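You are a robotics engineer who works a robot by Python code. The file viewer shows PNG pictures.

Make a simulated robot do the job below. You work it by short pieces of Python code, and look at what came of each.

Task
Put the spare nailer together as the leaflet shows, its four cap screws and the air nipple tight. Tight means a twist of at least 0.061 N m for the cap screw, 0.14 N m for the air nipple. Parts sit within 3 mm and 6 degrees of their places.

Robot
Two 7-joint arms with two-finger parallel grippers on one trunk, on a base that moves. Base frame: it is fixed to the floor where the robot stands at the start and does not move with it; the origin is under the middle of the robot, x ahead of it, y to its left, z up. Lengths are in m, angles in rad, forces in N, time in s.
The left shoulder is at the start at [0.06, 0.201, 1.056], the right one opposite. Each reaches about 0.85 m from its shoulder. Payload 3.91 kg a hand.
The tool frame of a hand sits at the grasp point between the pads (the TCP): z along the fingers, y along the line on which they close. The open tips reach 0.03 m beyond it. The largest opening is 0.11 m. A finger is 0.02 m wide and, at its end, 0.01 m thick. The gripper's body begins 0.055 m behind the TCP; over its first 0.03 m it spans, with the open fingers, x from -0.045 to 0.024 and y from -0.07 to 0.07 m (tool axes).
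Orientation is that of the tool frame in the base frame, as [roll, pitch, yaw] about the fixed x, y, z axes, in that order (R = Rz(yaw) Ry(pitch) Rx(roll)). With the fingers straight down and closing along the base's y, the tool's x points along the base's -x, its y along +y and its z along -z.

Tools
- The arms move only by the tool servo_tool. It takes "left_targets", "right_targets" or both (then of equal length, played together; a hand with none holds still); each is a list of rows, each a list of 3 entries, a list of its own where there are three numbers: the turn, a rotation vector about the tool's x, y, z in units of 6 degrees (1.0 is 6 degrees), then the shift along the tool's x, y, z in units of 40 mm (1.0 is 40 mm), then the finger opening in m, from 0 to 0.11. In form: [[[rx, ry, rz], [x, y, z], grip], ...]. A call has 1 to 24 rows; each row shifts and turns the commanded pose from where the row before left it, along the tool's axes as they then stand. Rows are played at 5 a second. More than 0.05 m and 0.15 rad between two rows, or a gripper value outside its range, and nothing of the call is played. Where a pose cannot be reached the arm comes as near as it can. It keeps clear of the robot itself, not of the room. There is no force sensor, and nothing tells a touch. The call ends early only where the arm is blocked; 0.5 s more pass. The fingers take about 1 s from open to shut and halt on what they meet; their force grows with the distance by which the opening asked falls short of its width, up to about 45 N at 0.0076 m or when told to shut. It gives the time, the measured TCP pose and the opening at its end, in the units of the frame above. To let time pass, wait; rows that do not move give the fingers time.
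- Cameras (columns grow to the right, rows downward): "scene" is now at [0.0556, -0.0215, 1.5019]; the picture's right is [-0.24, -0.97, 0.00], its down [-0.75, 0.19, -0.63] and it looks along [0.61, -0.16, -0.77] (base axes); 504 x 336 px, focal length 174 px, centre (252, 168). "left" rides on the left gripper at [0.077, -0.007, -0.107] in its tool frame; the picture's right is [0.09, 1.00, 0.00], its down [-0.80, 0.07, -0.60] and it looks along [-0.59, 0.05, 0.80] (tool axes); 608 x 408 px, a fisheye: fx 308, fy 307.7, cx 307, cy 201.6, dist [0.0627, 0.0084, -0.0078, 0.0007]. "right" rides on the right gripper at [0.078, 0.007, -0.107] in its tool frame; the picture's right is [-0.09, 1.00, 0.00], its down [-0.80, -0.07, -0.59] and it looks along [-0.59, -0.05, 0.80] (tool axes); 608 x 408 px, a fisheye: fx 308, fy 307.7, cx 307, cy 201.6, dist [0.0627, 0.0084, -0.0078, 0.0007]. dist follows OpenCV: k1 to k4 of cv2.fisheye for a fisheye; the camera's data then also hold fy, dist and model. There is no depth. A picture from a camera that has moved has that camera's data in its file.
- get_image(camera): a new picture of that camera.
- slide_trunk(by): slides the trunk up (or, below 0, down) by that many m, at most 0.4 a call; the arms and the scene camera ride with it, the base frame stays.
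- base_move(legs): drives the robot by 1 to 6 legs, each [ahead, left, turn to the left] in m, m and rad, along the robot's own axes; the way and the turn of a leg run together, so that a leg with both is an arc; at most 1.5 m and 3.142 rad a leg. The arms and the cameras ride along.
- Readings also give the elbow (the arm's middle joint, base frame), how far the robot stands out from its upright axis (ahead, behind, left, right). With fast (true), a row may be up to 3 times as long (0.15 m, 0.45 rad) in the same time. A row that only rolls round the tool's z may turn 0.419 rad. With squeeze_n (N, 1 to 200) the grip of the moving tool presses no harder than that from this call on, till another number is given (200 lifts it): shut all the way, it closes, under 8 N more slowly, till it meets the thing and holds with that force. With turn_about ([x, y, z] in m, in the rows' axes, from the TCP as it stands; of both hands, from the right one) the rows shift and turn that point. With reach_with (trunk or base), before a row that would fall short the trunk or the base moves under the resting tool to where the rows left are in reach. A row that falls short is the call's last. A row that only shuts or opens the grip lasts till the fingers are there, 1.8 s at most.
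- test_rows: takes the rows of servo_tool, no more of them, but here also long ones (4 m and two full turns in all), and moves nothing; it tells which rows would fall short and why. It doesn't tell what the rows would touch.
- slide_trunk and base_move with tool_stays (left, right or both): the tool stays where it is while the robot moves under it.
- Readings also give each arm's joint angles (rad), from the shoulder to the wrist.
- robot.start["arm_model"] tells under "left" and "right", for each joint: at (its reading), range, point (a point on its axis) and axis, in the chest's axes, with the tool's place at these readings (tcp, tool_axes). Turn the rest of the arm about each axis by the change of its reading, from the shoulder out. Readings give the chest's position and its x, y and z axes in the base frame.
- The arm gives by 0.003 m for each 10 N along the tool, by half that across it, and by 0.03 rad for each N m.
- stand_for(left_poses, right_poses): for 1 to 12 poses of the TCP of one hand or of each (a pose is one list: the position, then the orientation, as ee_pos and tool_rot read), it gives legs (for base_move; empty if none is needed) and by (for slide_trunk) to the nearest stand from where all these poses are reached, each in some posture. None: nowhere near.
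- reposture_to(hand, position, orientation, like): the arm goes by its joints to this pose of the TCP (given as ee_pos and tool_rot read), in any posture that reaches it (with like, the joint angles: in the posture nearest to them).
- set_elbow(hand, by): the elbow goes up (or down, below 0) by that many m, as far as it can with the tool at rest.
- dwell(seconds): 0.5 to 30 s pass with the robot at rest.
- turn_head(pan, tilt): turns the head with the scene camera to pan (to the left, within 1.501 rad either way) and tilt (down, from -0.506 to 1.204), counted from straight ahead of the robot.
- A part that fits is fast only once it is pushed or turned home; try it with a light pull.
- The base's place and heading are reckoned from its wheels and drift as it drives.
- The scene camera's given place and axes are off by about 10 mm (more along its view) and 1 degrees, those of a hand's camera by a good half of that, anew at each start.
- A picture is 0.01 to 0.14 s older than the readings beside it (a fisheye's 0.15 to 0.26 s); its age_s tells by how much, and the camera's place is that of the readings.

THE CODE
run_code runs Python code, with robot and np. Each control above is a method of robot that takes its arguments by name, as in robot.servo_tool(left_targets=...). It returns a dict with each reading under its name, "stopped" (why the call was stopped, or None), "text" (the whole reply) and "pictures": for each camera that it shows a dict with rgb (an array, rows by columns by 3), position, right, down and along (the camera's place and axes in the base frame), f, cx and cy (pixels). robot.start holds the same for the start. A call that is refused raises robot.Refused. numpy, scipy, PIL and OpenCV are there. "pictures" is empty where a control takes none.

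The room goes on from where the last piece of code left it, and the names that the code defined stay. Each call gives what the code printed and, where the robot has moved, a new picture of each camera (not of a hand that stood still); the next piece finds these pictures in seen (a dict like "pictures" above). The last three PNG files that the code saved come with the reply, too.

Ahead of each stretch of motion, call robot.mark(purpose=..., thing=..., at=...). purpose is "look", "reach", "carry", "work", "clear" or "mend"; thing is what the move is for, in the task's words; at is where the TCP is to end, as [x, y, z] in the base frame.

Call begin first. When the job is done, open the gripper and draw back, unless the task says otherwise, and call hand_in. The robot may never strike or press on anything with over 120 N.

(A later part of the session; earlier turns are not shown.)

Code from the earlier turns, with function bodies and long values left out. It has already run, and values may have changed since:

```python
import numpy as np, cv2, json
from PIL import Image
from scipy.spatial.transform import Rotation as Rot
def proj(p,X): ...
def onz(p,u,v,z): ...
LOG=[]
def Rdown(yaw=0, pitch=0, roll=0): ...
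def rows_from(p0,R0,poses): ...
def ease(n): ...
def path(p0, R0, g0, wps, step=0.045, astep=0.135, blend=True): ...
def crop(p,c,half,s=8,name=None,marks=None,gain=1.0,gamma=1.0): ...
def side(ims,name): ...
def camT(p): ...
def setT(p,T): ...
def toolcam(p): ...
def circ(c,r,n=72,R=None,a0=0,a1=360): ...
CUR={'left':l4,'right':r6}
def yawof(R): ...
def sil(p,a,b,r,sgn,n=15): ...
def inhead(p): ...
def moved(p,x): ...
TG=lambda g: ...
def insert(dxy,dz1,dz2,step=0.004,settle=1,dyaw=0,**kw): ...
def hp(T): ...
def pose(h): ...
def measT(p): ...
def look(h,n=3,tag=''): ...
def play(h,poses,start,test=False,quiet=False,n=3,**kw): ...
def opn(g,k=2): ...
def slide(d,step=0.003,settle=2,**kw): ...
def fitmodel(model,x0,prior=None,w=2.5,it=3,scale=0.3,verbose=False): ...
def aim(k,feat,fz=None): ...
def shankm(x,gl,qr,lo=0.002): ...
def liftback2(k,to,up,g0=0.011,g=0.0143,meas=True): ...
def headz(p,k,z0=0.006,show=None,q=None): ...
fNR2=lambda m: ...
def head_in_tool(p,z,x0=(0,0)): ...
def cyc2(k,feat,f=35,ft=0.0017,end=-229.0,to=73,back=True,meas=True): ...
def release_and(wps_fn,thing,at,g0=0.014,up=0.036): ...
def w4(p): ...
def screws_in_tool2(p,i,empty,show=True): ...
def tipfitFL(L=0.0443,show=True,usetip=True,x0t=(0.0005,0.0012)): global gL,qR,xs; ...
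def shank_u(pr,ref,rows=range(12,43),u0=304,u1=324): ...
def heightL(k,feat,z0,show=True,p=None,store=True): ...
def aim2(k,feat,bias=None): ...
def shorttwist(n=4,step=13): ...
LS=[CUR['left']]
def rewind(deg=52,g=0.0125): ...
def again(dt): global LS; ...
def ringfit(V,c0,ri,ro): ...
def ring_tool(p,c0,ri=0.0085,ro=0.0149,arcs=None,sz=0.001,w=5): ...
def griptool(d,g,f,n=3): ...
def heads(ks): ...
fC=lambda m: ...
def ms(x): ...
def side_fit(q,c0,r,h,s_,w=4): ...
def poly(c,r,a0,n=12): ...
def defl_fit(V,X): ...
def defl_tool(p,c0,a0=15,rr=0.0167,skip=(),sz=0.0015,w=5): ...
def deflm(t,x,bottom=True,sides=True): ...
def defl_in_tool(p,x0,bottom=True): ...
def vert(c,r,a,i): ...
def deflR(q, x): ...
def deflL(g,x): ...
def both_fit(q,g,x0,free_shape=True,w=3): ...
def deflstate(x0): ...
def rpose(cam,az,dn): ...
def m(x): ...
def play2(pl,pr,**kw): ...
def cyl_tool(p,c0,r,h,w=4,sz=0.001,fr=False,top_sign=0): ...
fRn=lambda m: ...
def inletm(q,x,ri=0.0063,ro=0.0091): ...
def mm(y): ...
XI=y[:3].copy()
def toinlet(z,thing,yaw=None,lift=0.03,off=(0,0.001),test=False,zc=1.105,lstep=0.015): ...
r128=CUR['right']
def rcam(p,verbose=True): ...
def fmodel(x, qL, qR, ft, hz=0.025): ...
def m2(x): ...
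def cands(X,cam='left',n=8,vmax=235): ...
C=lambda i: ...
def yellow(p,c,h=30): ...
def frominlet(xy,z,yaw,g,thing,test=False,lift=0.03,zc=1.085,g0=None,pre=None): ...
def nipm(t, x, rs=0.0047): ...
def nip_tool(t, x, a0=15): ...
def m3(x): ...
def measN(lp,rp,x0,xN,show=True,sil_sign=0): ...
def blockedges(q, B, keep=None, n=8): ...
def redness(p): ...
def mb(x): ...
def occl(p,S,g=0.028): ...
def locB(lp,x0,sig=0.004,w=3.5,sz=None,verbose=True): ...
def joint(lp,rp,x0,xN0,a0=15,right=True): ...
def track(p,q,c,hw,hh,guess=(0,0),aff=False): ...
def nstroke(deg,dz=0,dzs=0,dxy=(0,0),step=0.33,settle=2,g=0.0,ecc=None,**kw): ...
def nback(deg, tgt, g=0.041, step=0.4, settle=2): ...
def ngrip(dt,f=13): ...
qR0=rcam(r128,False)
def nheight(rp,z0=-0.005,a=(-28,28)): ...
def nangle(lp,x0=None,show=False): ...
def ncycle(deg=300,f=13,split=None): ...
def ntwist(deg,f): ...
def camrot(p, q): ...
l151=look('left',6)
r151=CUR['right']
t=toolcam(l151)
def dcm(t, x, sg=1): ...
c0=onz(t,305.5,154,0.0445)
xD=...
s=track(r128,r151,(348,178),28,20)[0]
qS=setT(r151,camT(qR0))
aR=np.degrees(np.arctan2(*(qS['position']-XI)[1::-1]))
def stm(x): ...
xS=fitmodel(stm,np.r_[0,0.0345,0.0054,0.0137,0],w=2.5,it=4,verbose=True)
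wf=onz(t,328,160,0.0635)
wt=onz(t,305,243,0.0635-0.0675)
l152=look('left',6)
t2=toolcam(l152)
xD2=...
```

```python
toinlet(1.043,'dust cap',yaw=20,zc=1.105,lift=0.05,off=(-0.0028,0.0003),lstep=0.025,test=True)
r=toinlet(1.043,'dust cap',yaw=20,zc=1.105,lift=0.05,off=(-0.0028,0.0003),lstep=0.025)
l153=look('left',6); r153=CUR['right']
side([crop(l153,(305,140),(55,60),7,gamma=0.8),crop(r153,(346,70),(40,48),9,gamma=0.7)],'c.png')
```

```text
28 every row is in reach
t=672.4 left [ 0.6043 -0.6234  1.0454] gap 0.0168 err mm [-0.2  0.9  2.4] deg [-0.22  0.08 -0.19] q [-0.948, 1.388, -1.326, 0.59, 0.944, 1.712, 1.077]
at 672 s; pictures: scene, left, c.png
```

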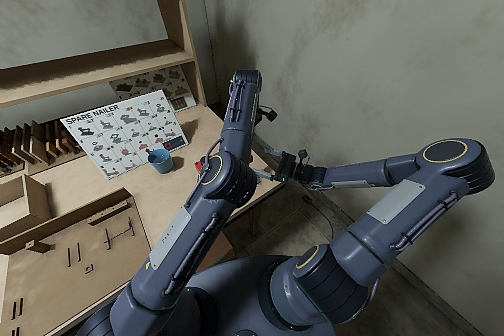

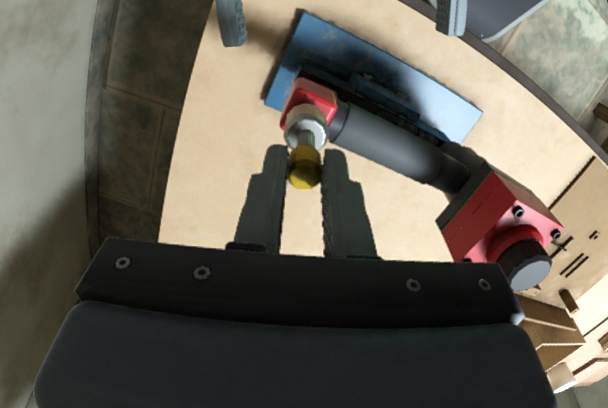

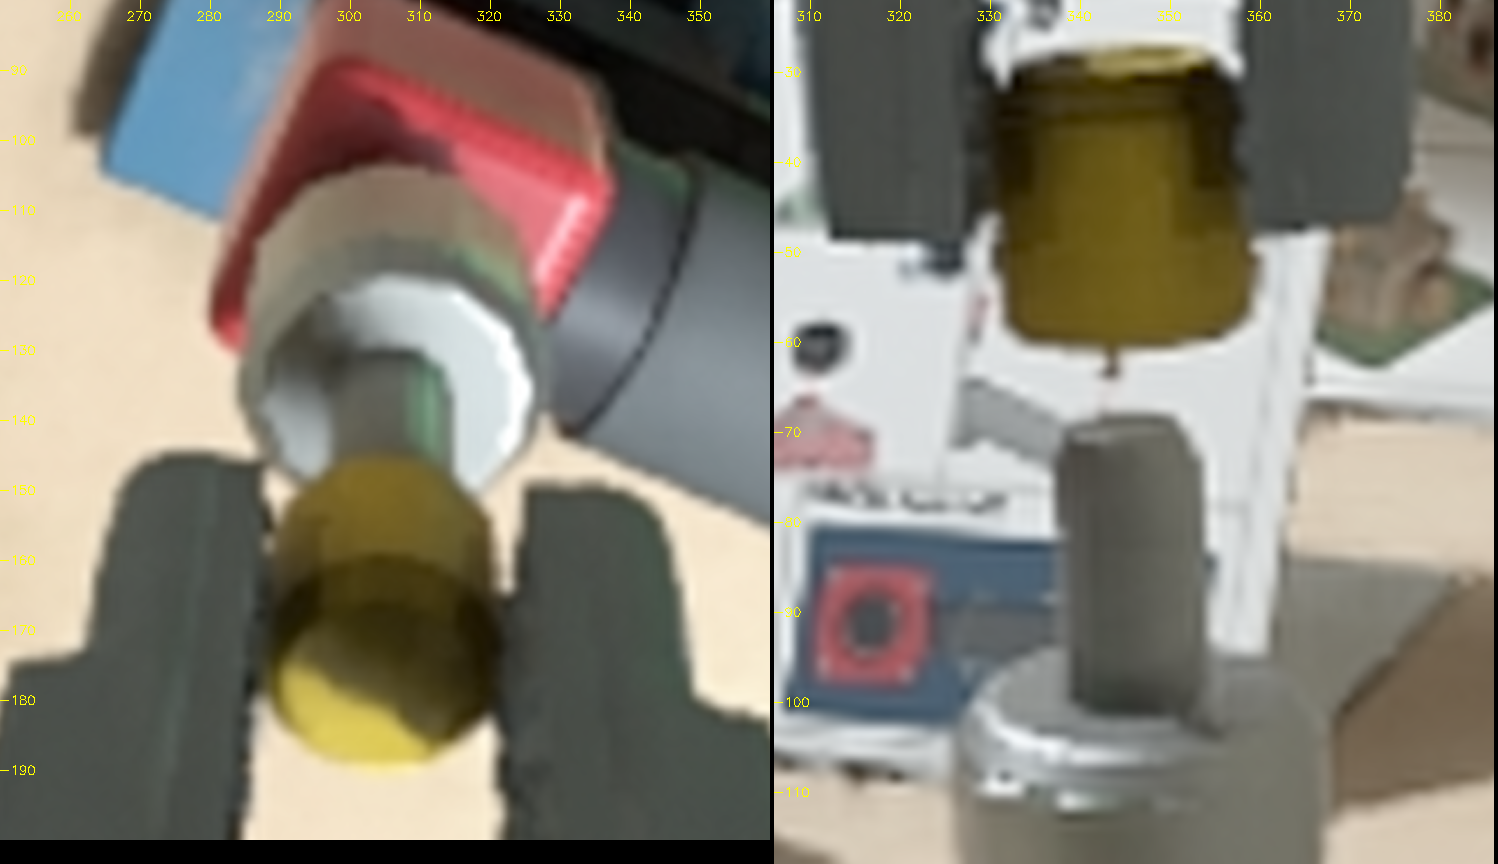

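```python
def rcamB(rp):
    s=track(r128,rp,(348,178),28,20)[0]; q=setT(rp,camT(qR0)); q['cx']=q['cx']+s[0]; q['cy']=q['cy']+s[1]; return q
def capjoint(lp,rp,X0,stemtop=True,show='a.png',free=True):
    qR=rcamB(rp); q=inhead(lp); t=toolcam(lp); az=lambda c:np.degrees(np.arctan2(*(c['position']-XI)[1::-1])); aR=az(qR)
    def md(x):
        # cam shift 0:3, cap top in tool 3:6, R 6, height 7, nipple lateral 8, z top face 9, z stem top 10, r stem 11, r face 12
        m=moved(q,np.r_[x[:3],0,0,0]); T=TG(m); f=lambda v:(T@np.r_[v,1])[:3]; aL=az(m); c=x[3:6]; top=f(c); bot=f(c+[0,0,x[7]]); Rr=x[6]
        ax=XI+[x[8]*-0.39,x[8]*0.92,0]; nb=ax+[0,0,x[9]]; st=ax+[0,0,x[10]]; Y=dict(ch=[0.4,0.4,-0.9],sign=-1,thr=3)
        out=[(qR,sil(qR,bot+(top-bot)*0.1,bot+(top-bot)*0.35,Rr,s_,6),dict(ctr=bot+[0,0,0.004],**Y)) for s_ in (1,-1)]
        out+=[(qR,circ(bot,Rr,12,a0=aR-55,a1=aR+55),dict(ctr=bot+[0,0,0.004],**Y))]
        out+=[(qR,circ(top,0.0068,8,a0=aR+130,a1=aR+230),dict(ctr=top-[0,0,0.004],sign=1,ch=[0,0,1]))]
        out+=[(m,circ(bot,Rr,14,a0=aL-70,a1=aL+70),dict(ctr=bot+[0,0,0.003],**Y)),(m,circ(top,0.0069,10,a0=aL+130,a1=aL+230),dict(ctr=top,sign=1,ch=[0,0,1]))]
        if stemtop:
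            out+=[(qR,sil(qR,st-[0,0,0.004],nb+[0,0,0.005],x[11],s_,10),dict(ctr=(st+nb)/2,sign=1)) for s_ in (1,-1)]+[(qR,circ(st,0.0034,8,a0=aR+125,a1=aR+235),dict(ctr=st-[0,0,0.003],sign=1))]
        out+=[(qR,circ(nb,x[12],8,a0=aR+s_*115,a1=aR+s_*140),dict(ctr=nb-[0,0,0.003])) for s_ in (1,-1)]
        out+=[(qR,circ(ax-[0,0,0.00713],0.01455,16,a0=aR-28,a1=aR+28),dict(ctr=ax,sign=1,ch=[0.6,0.1,-0.8],thr=3))]
        out+=[(m,circ(nb,x[12],20,a0=aL-100,a1=aL+110),dict(ctr=nb,sign=-1)),(m,circ(ax-[0,0,0.00713],0.01455,14,a0=aL-55,a1=aL+55),dict(ctr=ax-[0,0,0.005],sign=1,ch=[0.7,-0.35,-0.35]))]
        out+=[(m,sil(m,nb+[0,0,0.001],nb+[0,0,0.009],x[11],s_,6),dict(ctr=nb+[0,0,0.005],sign=1)) for s_ in (1,-1)]+[(m,circ(nb,x[11],8,a0=aL-50,a1=aL+50),dict(ctr=nb+[0,0,0.002],sign=1))]
        return out,top,bot,ax,T
    sg=np.r_[0.004,0.004,0.004,0.003,0.001,0.003,0.0004,0.001,0.001,0.002,0.002,0.0003,0.0004]
    if not free: sg[3:]=0.00005
    x=fitmodel(lambda x:md(x)[0],X0,lambda x:(x-X0)/sg,w=3.5,it=6,verbose=True); M,top,bot,ax,T=md(x)
    print(np.round(x*1e3,2),'\ncap bottom - stem axis',np.round((bot-ax)*1e3,2),'top',np.round((top-ax)*1e3,2),'tool',np.round((T[:3,3]-XI)*1e3,2),'cmd',np.round(hp(lp['C'])-XI*1e3,2))
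    side([crop(lp,(305,145),(40,55),8,gamma=0.8,marks=[(proj(m,X),(0,255,0)) for m,X,o in M if m['cam']=='left']),crop(rp,(346,82),(35,62),8,gamma=0.7,marks=[(proj(m,X),(0,255,0)) for m,X,o in M if m['cam']=='right'])],show)
    return x,bot-ax
X0=np.r_[0.0005,-0.003,0.001,-0.003,0.0002,0.021,0.0089,0.019,-0.0004,0.0148,0.0363,0.0052,0.0114]
xC,eC=capjoint(l153,r153,X0)
```

```text
curves (n, mean px): [(6, -0.09), (6, -0.0), (12, -0.01), (8, 0.0), (14, -0.03), (10, -0.16), (10, 0.81), (10, -0.03), (8, 0.01), (7, 0.32), (8, -0.17), (16, -0.05), (17, 0.01), (8, 0.37), (6, -0.08), (6, 0.02), (7, -0.03)]
[ 0.01 -2.33 -0.39 -3.36 -0.07 21.11  8.94 18.35 -0.13 15.36 36.4   5.4
 11.81] 
cap bottom - stem axis [ 0.2  -0.37 44.32] top [ 0.22 -0.32 62.67] tool [-2.92 -1.41 83.79] cmd [-2.79  0.36 82.71]
at 672 s; pictures: a.png
```

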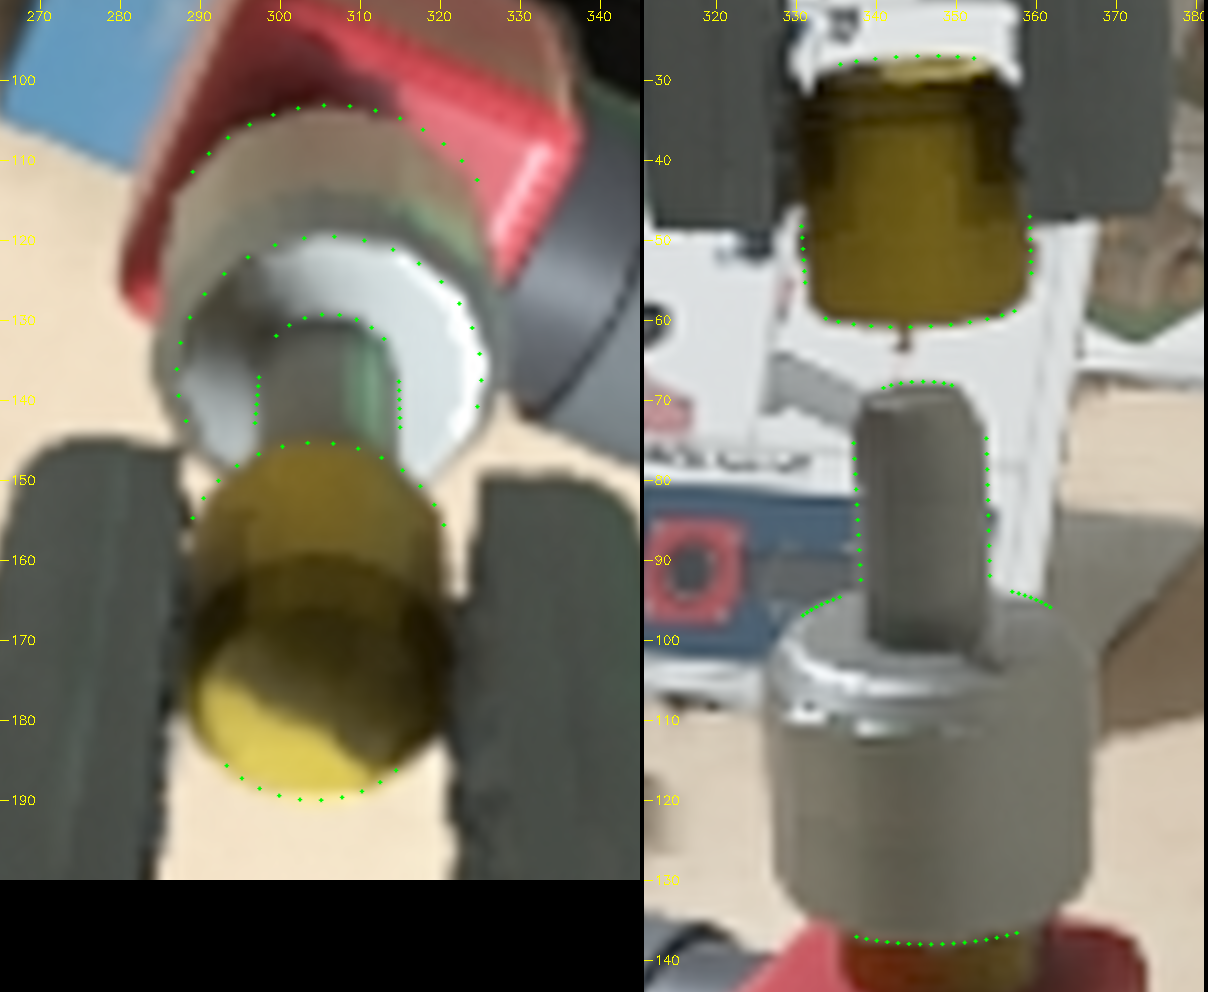

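```python
robot.mark(purpose='carry',thing='dust cap',at=[0.6043,-0.6240,1.019])
r=insert((-0.0002,0.0003),-0.003,-0.015,step=0.004,settle=1)
l154=look('left',6); r154=look('right',6)
def capz(rp,z0,verbose=False):
    qR=rcamB(rp); aR=np.degrees(np.arctan2(*(qR['position']-XI)[1::-1])); Y=dict(ch=[0.4,0.4,-0.9],sign=-1,thr=3)
    def md(x):
        b=XI+[x[0]*-0.39,x[0]*0.92,x[1]]
        return [(qR,sil(qR,b+[0,0,0.0015],b+[0,0,0.006],0.00894,s_,6),dict(ctr=b+[0,0,0.004],**Y)) for s_ in (1,-1)]+[(qR,circ(b,0.00894,12,a0=aR-55,a1=aR+55),dict(ctr=b+[0,0,0.004],**Y))]
    x=fitmodel(md,[0,z0],w=5,it=4,verbose=verbose); return np.round(x*1e3,2)
print(capz(r153,0.0443),capz(r154,0.0265),'in hand',track(l153,l154,(305,178),14,10))
side([crop(l154,(305,150),(45,50),7,gamma=0.8),crop(r154,(346,85),(40,48),9,gamma=0.7)],'b.png')
```

```text
t=674.1 left [ 0.6044 -0.6235  1.0277] gap 0.0168 err mm [0.  0.6 2.7] deg [-0.01  0.17 -0.16] q [-0.965, 1.419, -1.36, 0.639, 0.983, 1.682, 1.052] 
[-0.57 44.33] [-0.26 27.18] in hand (array([ 0.1428, -0.024 ]), 0.999280399489724)
at 674 s; pictures: scene, left, b.png
```

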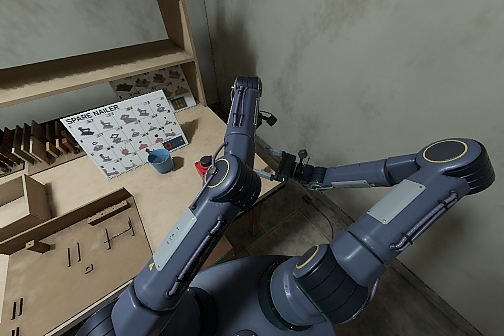

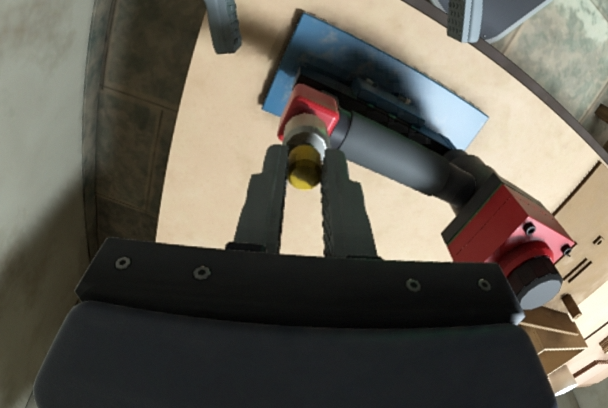

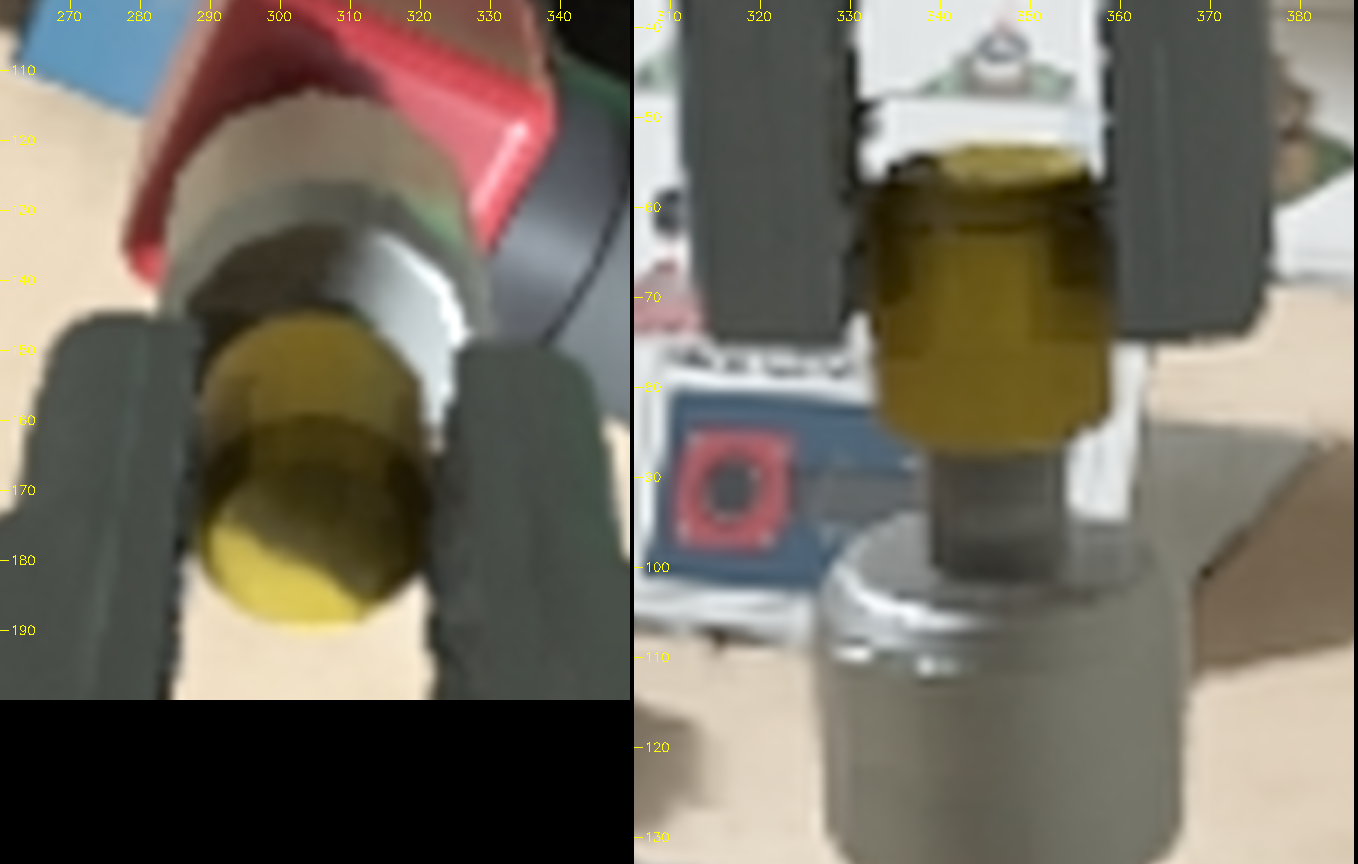

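```python
robot.mark(purpose='work',thing='dust cap',at=[0.6043,-0.6240,1.015])
r=slide((0,0,-0.010),step=0.0035,settle=1,squeeze_n=38)
l155=look('left',6); r155=look('right',6)
print(capz(r155,0.0215),'in hand',track(l154,l155,(305,178),14,10))
side([crop(l155,(305,150),(45,50),7,gamma=0.8),crop(r155,(346,85),(40,48),9,gamma=0.7)],'c.png')
```

```text
t=675.4 left [ 0.6038 -0.6245  1.0218] gap 0.0164 err mm [-0.5 -0.4  6.8] deg [ 0.15 -0.18 -0.24] q [-0.969, 1.426, -1.356, 0.653, 0.977, 1.669, 1.049] 
[-0.07 20.79] in hand (array([-0.0728,  0.0559]), 0.999268288131163)
at 675 s; pictures: scene, left, c.png
```

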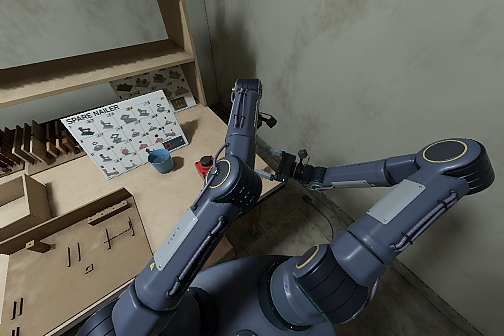

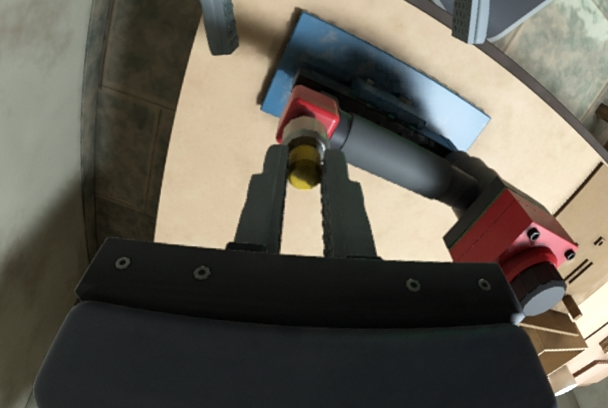

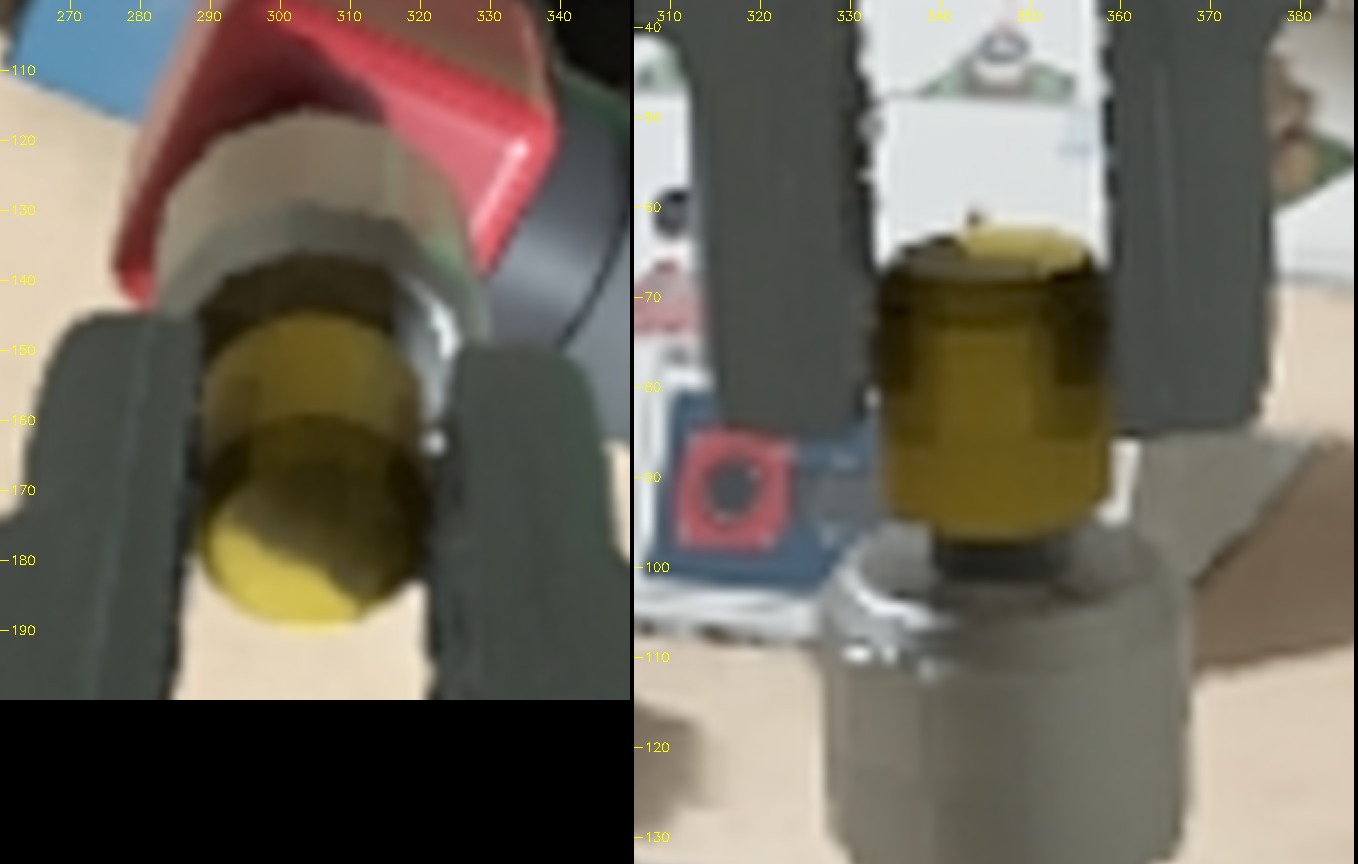

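```python
p,R=pose('left')
ps=[(p-[0,0,0.0025],R,0.0),(p-[0,0,0.0025],R,0.0)]
r=play('left',ps,(p,R)); r156=look('right',6); print('pressed',capz(r156,0.0208))
p,R=pose('left')
ps=[(p+[0,0,0.003],R,0.0),(p+[0,0,0.0062],R,0.0),(p+[0,0,0.0078],R,0.0),(p+[0,0,0.0078],R,0.0)]
r=play('left',ps,(p,R)); l157=look('left',6); r157=look('right',6); print('pulled',capz(r157,0.021),'in hand',track(l155,l157,(305,178),14,10))
side([crop(r156,(346,85),(40,48),9,gamma=0.7),crop(r157,(346,85),(40,48),9,gamma=0.7)],'a.png')
```

```text
t=675.9 left [ 0.6038 -0.6244  1.0218] gap 0.0164 err mm [-0.6 -0.3  9.3] deg [ 0.05 -0.27 -0.25] q [-0.97, 1.426, -1.354, 0.654, 0.977, 1.665, 1.047] 
pressed [-0.   20.85]
t=676.8 left [ 0.6034 -0.6242  1.0214] gap 0.0164 err mm [-0.9 -0.1  1.1] deg [ 0.27 -0.   -0.16] q [-0.967, 1.424, -1.353, 0.648, 0.976, 1.672, 1.051] 
pulled [-0.03 20.93] in hand (array([-0.0806,  0.0049]), 0.9992619433590226)
at 677 s; pictures: scene, a.png
```

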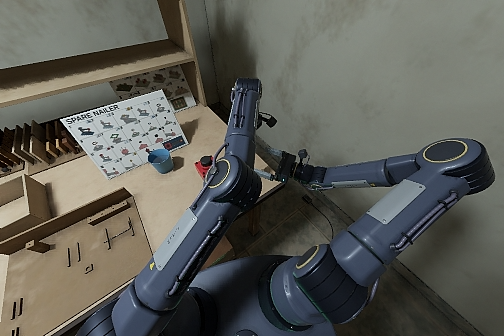

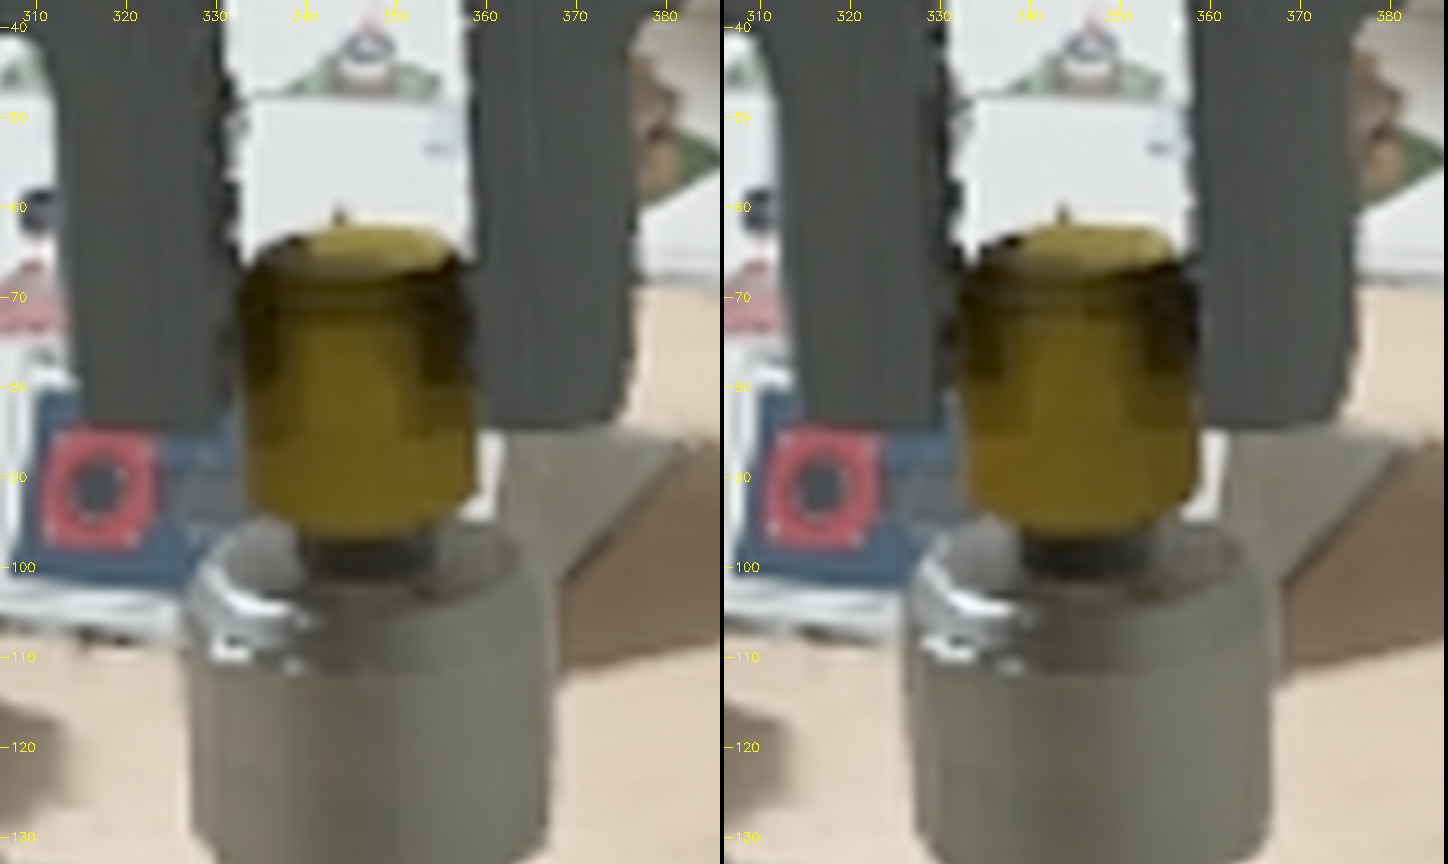

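```python
robot.mark(purpose='clear',thing='dust cap',at=[0.6043,-0.6240,1.022])
r=opn(0.032,k=1); l158=look('left',6); r158=look('right',6); print('free',capz(r158,0.021))
side([crop(r157,(346,85),(50,48),8,gamma=0.7),crop(r158,(346,85),(50,48),8,gamma=0.7)],'b.png')
lsid={p_['id'] for p_ in LS} if LS and 'id' in LS[0] else set(); print(len(LS),sorted(lsid))
for i,p_ in enumerate(LOG):
    if p_['cam']=='left' and 'C' in p_ and i>130 and i<345:
        h=hp(p_['C'])
        if abs(h[0])<45 and abs(h[1])<45 and h[2]<80:
            e=np.degrees(Rot.from_matrix(measT(p_)[:3,:3]@p_['C'][:3,:3].T).as_rotvec()[2])
            print(i,np.round(h,1),'yaw %.0f'%yawof(p_['C'][:3,:3]),'gap',p_.get('gap'),'lag %.2f'%e,'LS' if p_['id'] in lsid else '')
```

```text
t=677.6 left [ 0.6038 -0.6251  1.0214] gap 0.0315 err mm [-0.6 -1.   1.1] deg [-0.13  0.4  -0.21] q [-0.965, 1.422, -1.347, 0.648, 0.979, 1.672, 1.051] 
free [ 0.09 20.79]
5 [346, 347, 348, 349, 350]
135 [-0.5  0.1 65.3] yaw -89 gap 0.0694 lag 0.07 
137 [-0.7  0.1 49.8] yaw -89 gap 0.0694 lag 0.04 
139 [-0.7  0.1 49.8] yaw -89 gap 0.0694 lag 0.03 
140 [-0.7  0.1 49.8] yaw -89 gap 0.0843 lag 0.03 
151 [-27.8  30.8  73.3] yaw 100 gap 0.0068 lag 0.17 
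153 [-27.8  30.8  72.1] yaw 0 gap 0.0068 lag 0.13 
155 [-27.8  29.3  71.5] yaw -110 gap 0.0068 lag 0.30 
157 [-28.1  27.3  71.3] yaw 136 gap 0.0068 lag 0.20 
161 [-28.9  31.   72.1] yaw 136 gap 0.0066 lag 0.08 
162 [-29.   27.3  71. ] yaw 136 gap 0.0066 lag -0.16 
168 [-29.3  30.7  72.1] yaw 136 gap 0.0069 lag 0.54 
169 [-29.4  27.   71.3] yaw 136 gap 0.0069 lag -0.03 
173 [-29.6  30.5  72.1] yaw 136 gap 0.0069 lag 0.29 
174 [-30.7  27.2  71.3] yaw 136 gap 0.0069 lag -0.22 
178 [-29.6  30.1  70.6] yaw 136 gap 0.0066 lag -0.17 
179 [-30.7  26.8  69.9] yaw 136 gap 0.0065 lag 0.16 
181 [-30.7  26.8  69.9] yaw 136 gap 0.0146 lag 0.01 
183 [-29.2  28.   69.9] yaw 136 gap 0.0069 lag 0.26 
184 [-29.2  28.   69.9] yaw 126 gap 0.0069 lag 0.33 
185 [-29.2  28.   69.9] yaw 126 gap 0.015 lag 0.26 
186 [-29.7  27.5  72. ] yaw 150 gap 0.0128 lag -0.11 
188 [-28.1  29.5  73. ] yaw 150 gap 0.0127 lag -0.25 
189 [-27.7  30.2  73. ] yaw 150 gap 0.0071 lag -0.19 
190 [-27.7  30.2  73. ] yaw 132 gap 0.0071 lag -0.04 
191 [-27.7  30.2  73. ] yaw 132 gap 0.0124 lag 0.00 
194 [-27.1  29.1  73.2] yaw -44 gap 0.0066 lag -0.15 
195 [-27.7  28.4  73.2] yaw 136 gap 0.0071 lag -0.05 
197 [-27.7  28.4  73.2] yaw 136 gap 0.0138 lag -0.12 
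206 [ 28.  -26.   76.8] yaw 136 gap 0.0068 lag -0.28 
208 [ 28.  -27.3  74.1] yaw 136 gap 0.0068 lag -0.02 
212 [ 27.  -26.4  75.4] yaw 136 gap 0.0066 lag 0.09 
213 [ 27.  -27.7  75.4] yaw 136 gap 0.0065 lag -0.32 
217 [ 26.6 -26.7  74. ] yaw 136 gap 0.0067 lag -0.24 
218 [ 26.6 -28.   74. ] yaw 136 gap 0.0066 lag -0.42 
222 [ 26.6 -26.8  74.3] yaw 136 gap 0.0068 lag -0.32 
223 [ 26.6 -28.1  74.3] yaw 136 gap 0.0068 lag -0.55 
225 [ 26.6 -28.1  74.3] yaw 136 gap 0.0148 lag -0.13 
228 [ 26.5 -25.9  73.4] yaw 136 gap 0.0066 lag -0.32 
229 [ 26.5 -27.2  73.4] yaw 136 gap 0.0066 lag -0.29 
231 [ 26.5 -27.2  73.4] yaw 136 gap 0.0144 lag -0.45 
234 [ 26.1 -26.8  73.5] yaw 136 gap 0.0065 lag -0.18 
235 [ 26.1 -28.1  73.5] yaw 136 gap 0.0068 lag -0.52 
237 [ 26.1 -28.1  73.5] yaw 136 gap 0.0151 lag -0.49 
242 [-28.1  30.3  72.7] yaw 136 gap 0.0068 lag -0.38 
243 [-27.5  29.2  72.7] yaw -44 gap 0.0068 lag -0.55 
255 [-31.1 -24.2  76.9] yaw 136 gap 0.007 lag -0.11 
257 [-31.1 -25.5  75.8] yaw 136 gap 0.007 lag -0.11 
261 [-29.5 -23.3  73.9] yaw 73 gap 0.0066 lag -0.00 
262 [-30.1 -24.5  73.9] yaw 131 gap 0.0065 lag -0.20 
266 [-29.5 -23.3  73.7] yaw 73 gap 0.0066 lag -0.17 
267 [-30.1 -24.5  73.7] yaw 131 gap 0.0066 lag -0.22 
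271 [-28.4 -23.   73.4] yaw 73 gap 0.0068 lag -0.17 
272 [-29.  -24.2  73.4] yaw 131 gap 0.0068 lag -0.46 
276 [-28.7 -23.6  74.1] yaw 73 gap 0.0068 lag 0.01 
277 [-29.3 -24.8  74.1] yaw 131 gap 0.0059 lag -0.38 
281 [-28.9 -23.4  73.6] yaw 73 gap 0.0067 lag -0.15 
282 [-29.6 -24.6  73.6] yaw 131 gap 0.0067 lag -0.33 
286 [-28.7 -23.9  72.7] yaw 73 gap 0.0067 lag -0.03 
287 [-29.2 -25.3  72.7] yaw -160 gap 0.0067 lag 0.11 
294 [-29.  -23.5  73. ] yaw 73 gap 0.0068 lag -0.27 
295 [-29.  -23.5  73. ] yaw 60 gap 0.0069 lag 0.19 
296 [-29.  -23.5  73. ] yaw 47 gap 0.007 lag -0.04 
297 [-29.  -23.5  73. ] yaw 34 gap 0.0068 lag -0.19 
298 [-29.  -23.5  73. ] yaw 21 gap 0.0066 lag -0.11 
299 [-29.  -23.5  73. ] yaw 21 gap 0.0137 lag 0.10 
309 [25.3 32.4 77. ] yaw 136 gap 0.007 lag -0.16 
311 [25.3 31.  74.3] yaw 131 gap 0.007 lag -0.27 
315 [27.8 31.  74.3] yaw 73 gap 0.0069 lag -0.14 
316 [26.6 30.7 74.3] yaw 136 gap 0.0069 lag -0.09 
320 [28.1 31.6 74.4] yaw 73 gap 0.0068 lag -0.21 
321 [26.9 31.3 74.4] yaw 136 gap 0.0069 lag 0.10 
325 [27.9 31.8 72.9] yaw 73 gap 0.0066 lag 0.20 
326 [26.7 31.5 72.9] yaw 136 gap 0.0066 lag 0.04 
330 [27.8 31.6 73.6] yaw 73 gap 0.0064 lag 0.05 
331 [26.6 31.3 73.6] yaw 136 gap 0.0064 lag -0.02 
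335 [27.9 31.6 73.6] yaw 73 gap 0.0066 lag 0.37 
336 [26.7 31.4 73.6] yaw 136 gap 0.0067 lag -0.16 
340 [27.  32.4 73.3] yaw 73 gap 0.0068 lag 0.37 
341 [27.  32.4 73.3] yaw 60 gap 0.006 lag 0.59 
342 [27.  32.4 73.3] yaw 47 gap 0.0061 lag 0.55 
343 [27.  32.4 73.3] yaw 34 gap 0.0061 lag 0.32 
344 [27.  32.4 73.3] yaw 21 gap 0.0061 lag 0.59
at 678 s; pictures: scene, left, b.png
```

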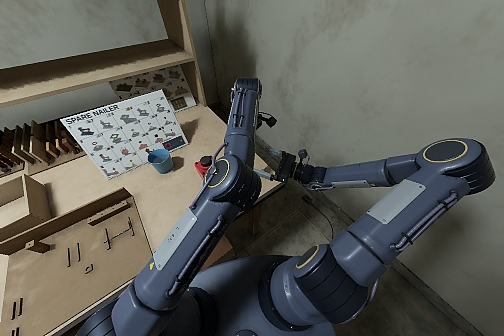

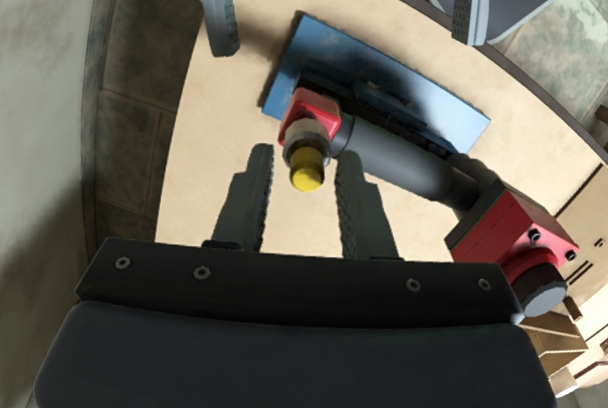

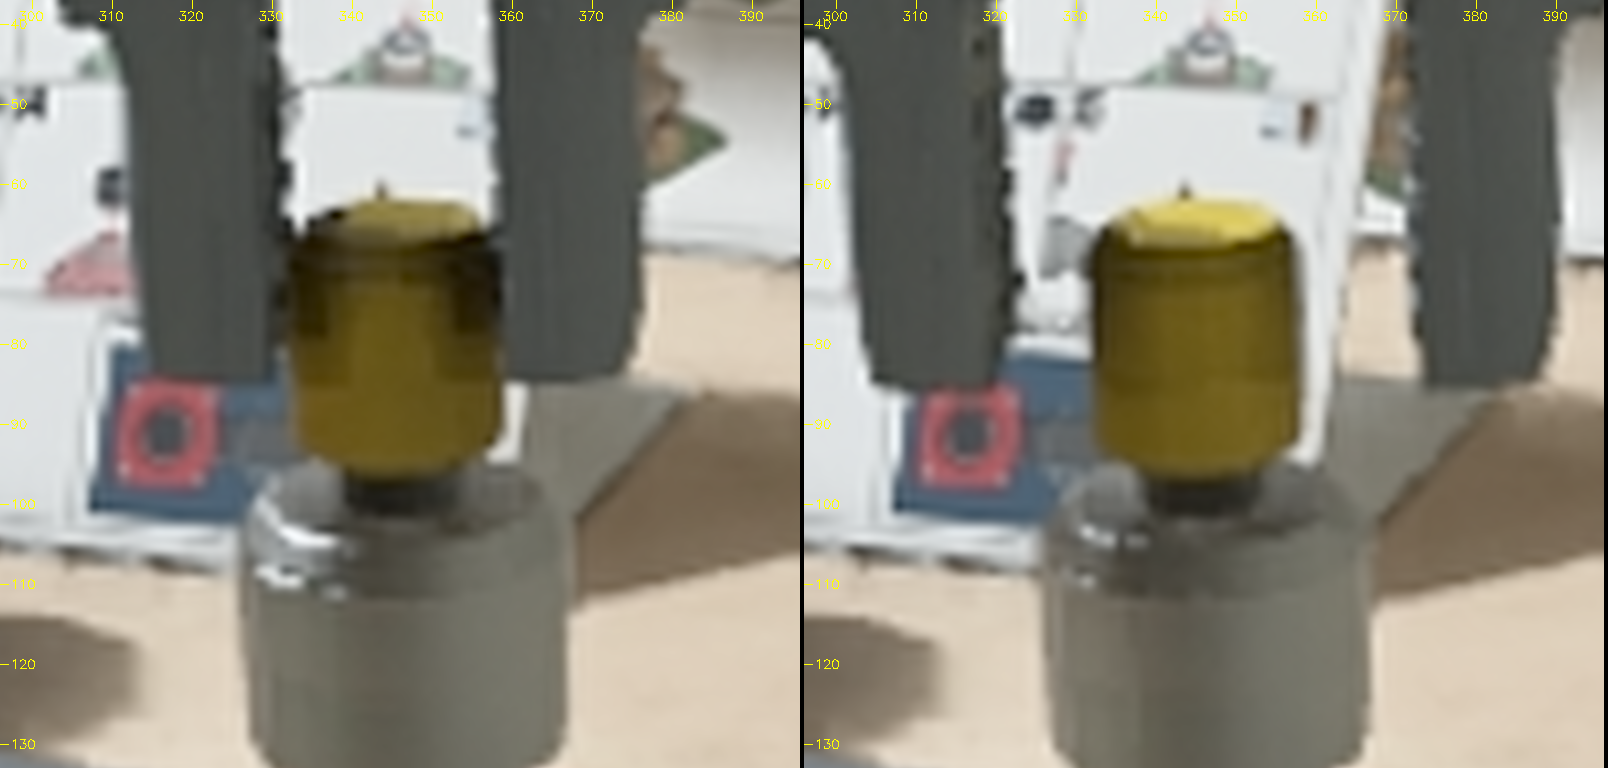

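```python
robot.mark(purpose='work',thing='dust cap',at=[0.6043,-0.6240,1.022])
p,R=pose('left')
r=play('left',[(p,R,0.0),(p,R,0.0)],(p,R),squeeze_n=20,quiet=True); r159=look('right',6); print('gripped',capz(r159,0.021))
r=play('left',[(p+[0,0,0.0018],R,0.0)]*2,(p,R)); l160=look('left',6); r160=look('right',6); print('pulled',capz(r160,0.0215))
side([crop(r159,(346,85),(50,48),8,gamma=0.7),crop(r160,(346,85),(50,48),8,gamma=0.7)],'c.png')
```

```text
gripped [-0.12 20.9 ]
t=679.9 left [ 0.6031 -0.6232  1.0218] gap 0.0168 err mm [-1.2  0.9 -0.3] deg [0.07 0.18 0.01] q [-0.967, 1.422, -1.349, 0.649, 0.974, 1.672, 1.052] 
pulled [-0.07 20.88]
at 680 s; pictures: scene, left, c.png
```

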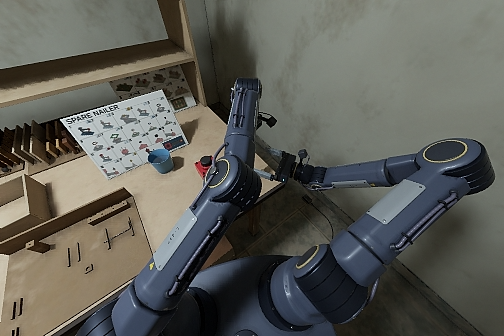

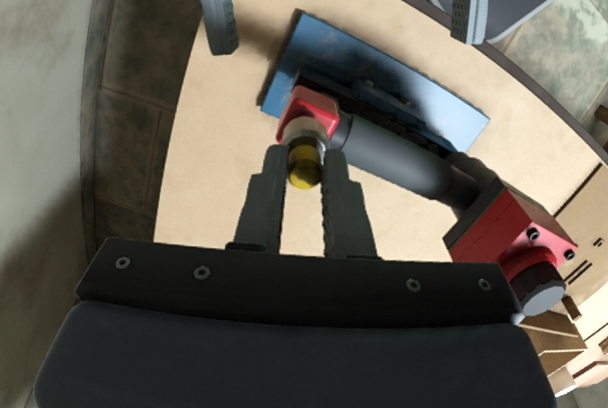

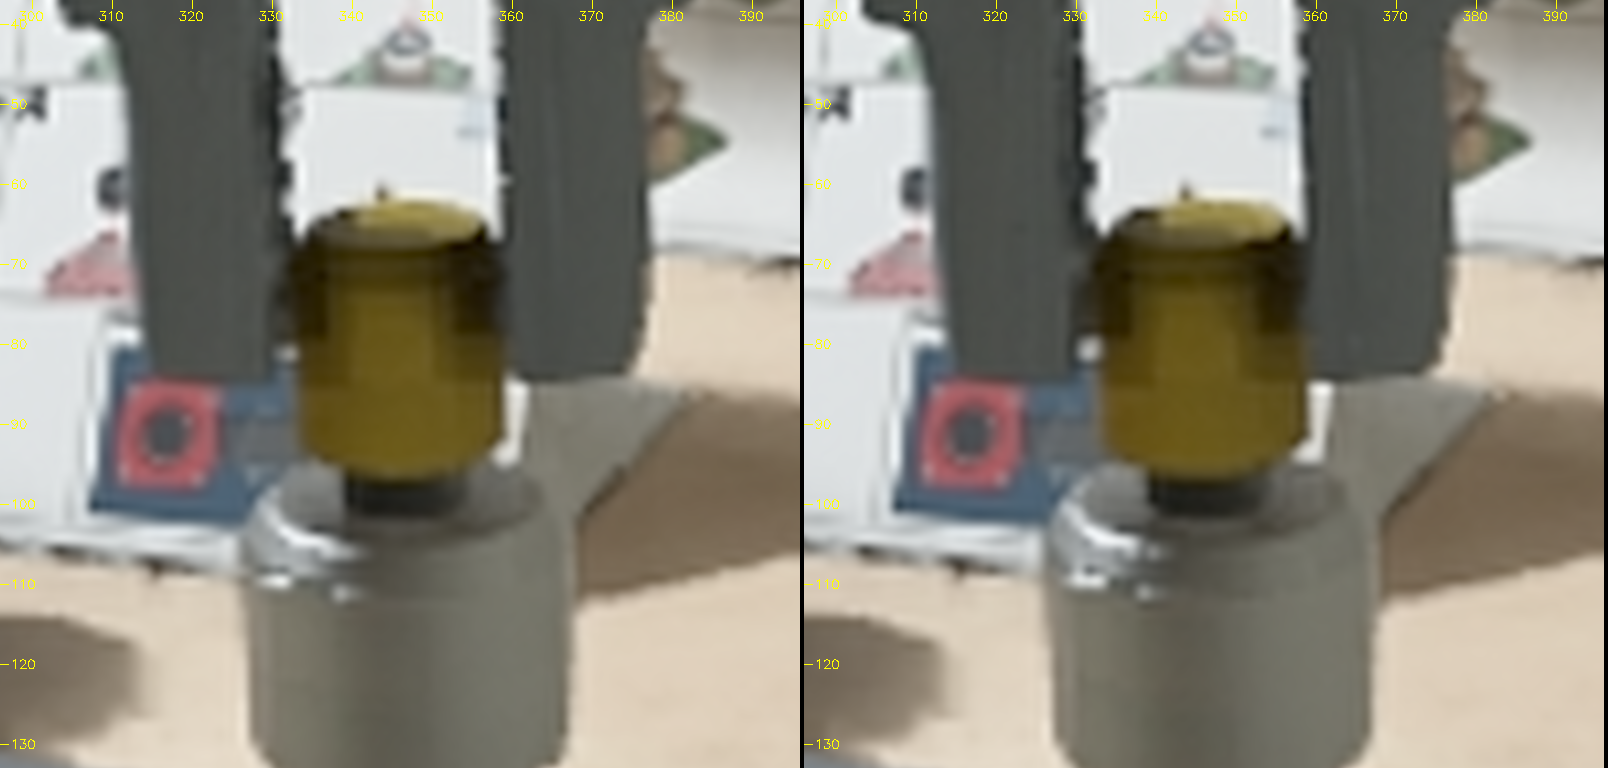

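```python
p,R=pose('left'); pr,Rr=pose('right')
tl=np.array([0.49,-0.45,1.16]); tr=pr-Rr[:,2]*0.08+[0,0,0.015]
pl=[(p,R,0.04),(p,R,0.045)]+path(p,R,0.045,[(p+[0,0,0.035],R,0.06,0.02),(p+[-0.02,0.02,0.10],R,0.08),(tl,Rdown(0),0.09)])
n=len(pl); fr=np.r_[0,0,ease(n-2)]; prr=[(pr+(tr-pr)*f,Rr,0.11) for f in fr]
print(n,robot.test_rows(left_targets=rows_from(p,R,pl),right_targets=rows_from(pr,Rr,prr))['text'])
```

```text
11 every row is in reach
at 680 s; pictures: scene
```

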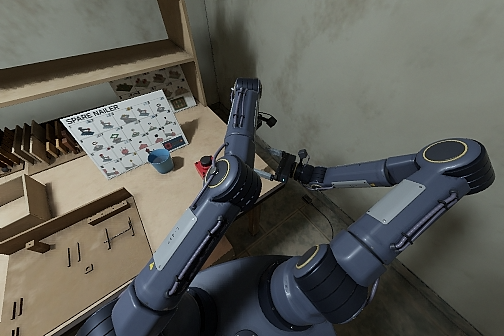

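```python
robot.mark(purpose='clear',thing='dust cap',at=[float(v) for v in tl])
r=opn(0.04,k=1); r161=look('right',6); print('released',capz(r161,0.021))
assert r['left_finger_gap']>0.03
p,R=pose('left')
pl=path(p,R,0.04,[(p+[0,0,0.035],R,0.06,0.02),(p+[-0.02,0.02,0.10],R,0.08),(tl,Rdown(0),0.09)])
prr=[(pr+(tr-pr)*f,Rr,0.11) for f in ease(len(pl))]
r=play2(pl,prr)
l162=look('left',6); r162=look('right',6); sc=robot.get_image(camera='scene')['pictures']['scene']
side([crop(r160,(346,85),(50,48),6,gamma=0.7),crop(r161,(346,85),(50,48),6,gamma=0.7)],'a.png')
side([cv2.resize(l162['rgb'],None,fx=1.7,fy=1.7,interpolation=cv2.INTER_CUBIC),cv2.resize(r162['rgb'],None,fx=1.7,fy=1.7,interpolation=cv2.INTER_CUBIC)],'b.png')
Image.fromarray(crop(r162,(290,110),(110,85),7,gamma=0.7)).save('c.png')
```

```text
t=680.9 left [ 0.6036 -0.6247  1.0228] gap 0.0399 err mm [-0.8 -0.6  0.7] deg [ 0.21  0.22 -0.08] q [-0.962, 1.422, -1.347, 0.637, 0.974, 1.677, 1.058] 
released [ 0.11 20.82]
t=683.8 left [ 0.4898 -0.448   1.1604] err [-0.2  2.   0.4] q [-1.555, 0.99, -1.593, 1.426, 0.648, 1.693, 0.44]
t=683.8 right [ 0.446  -0.6826  0.9948] err [-0.3 -0.1 -0.9] q [1.222, 0.576, 0.578, 2.119, 1.216, 1.045, 0.393]
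at 684 s; pictures: scene, right, left, a.png, c.png
```

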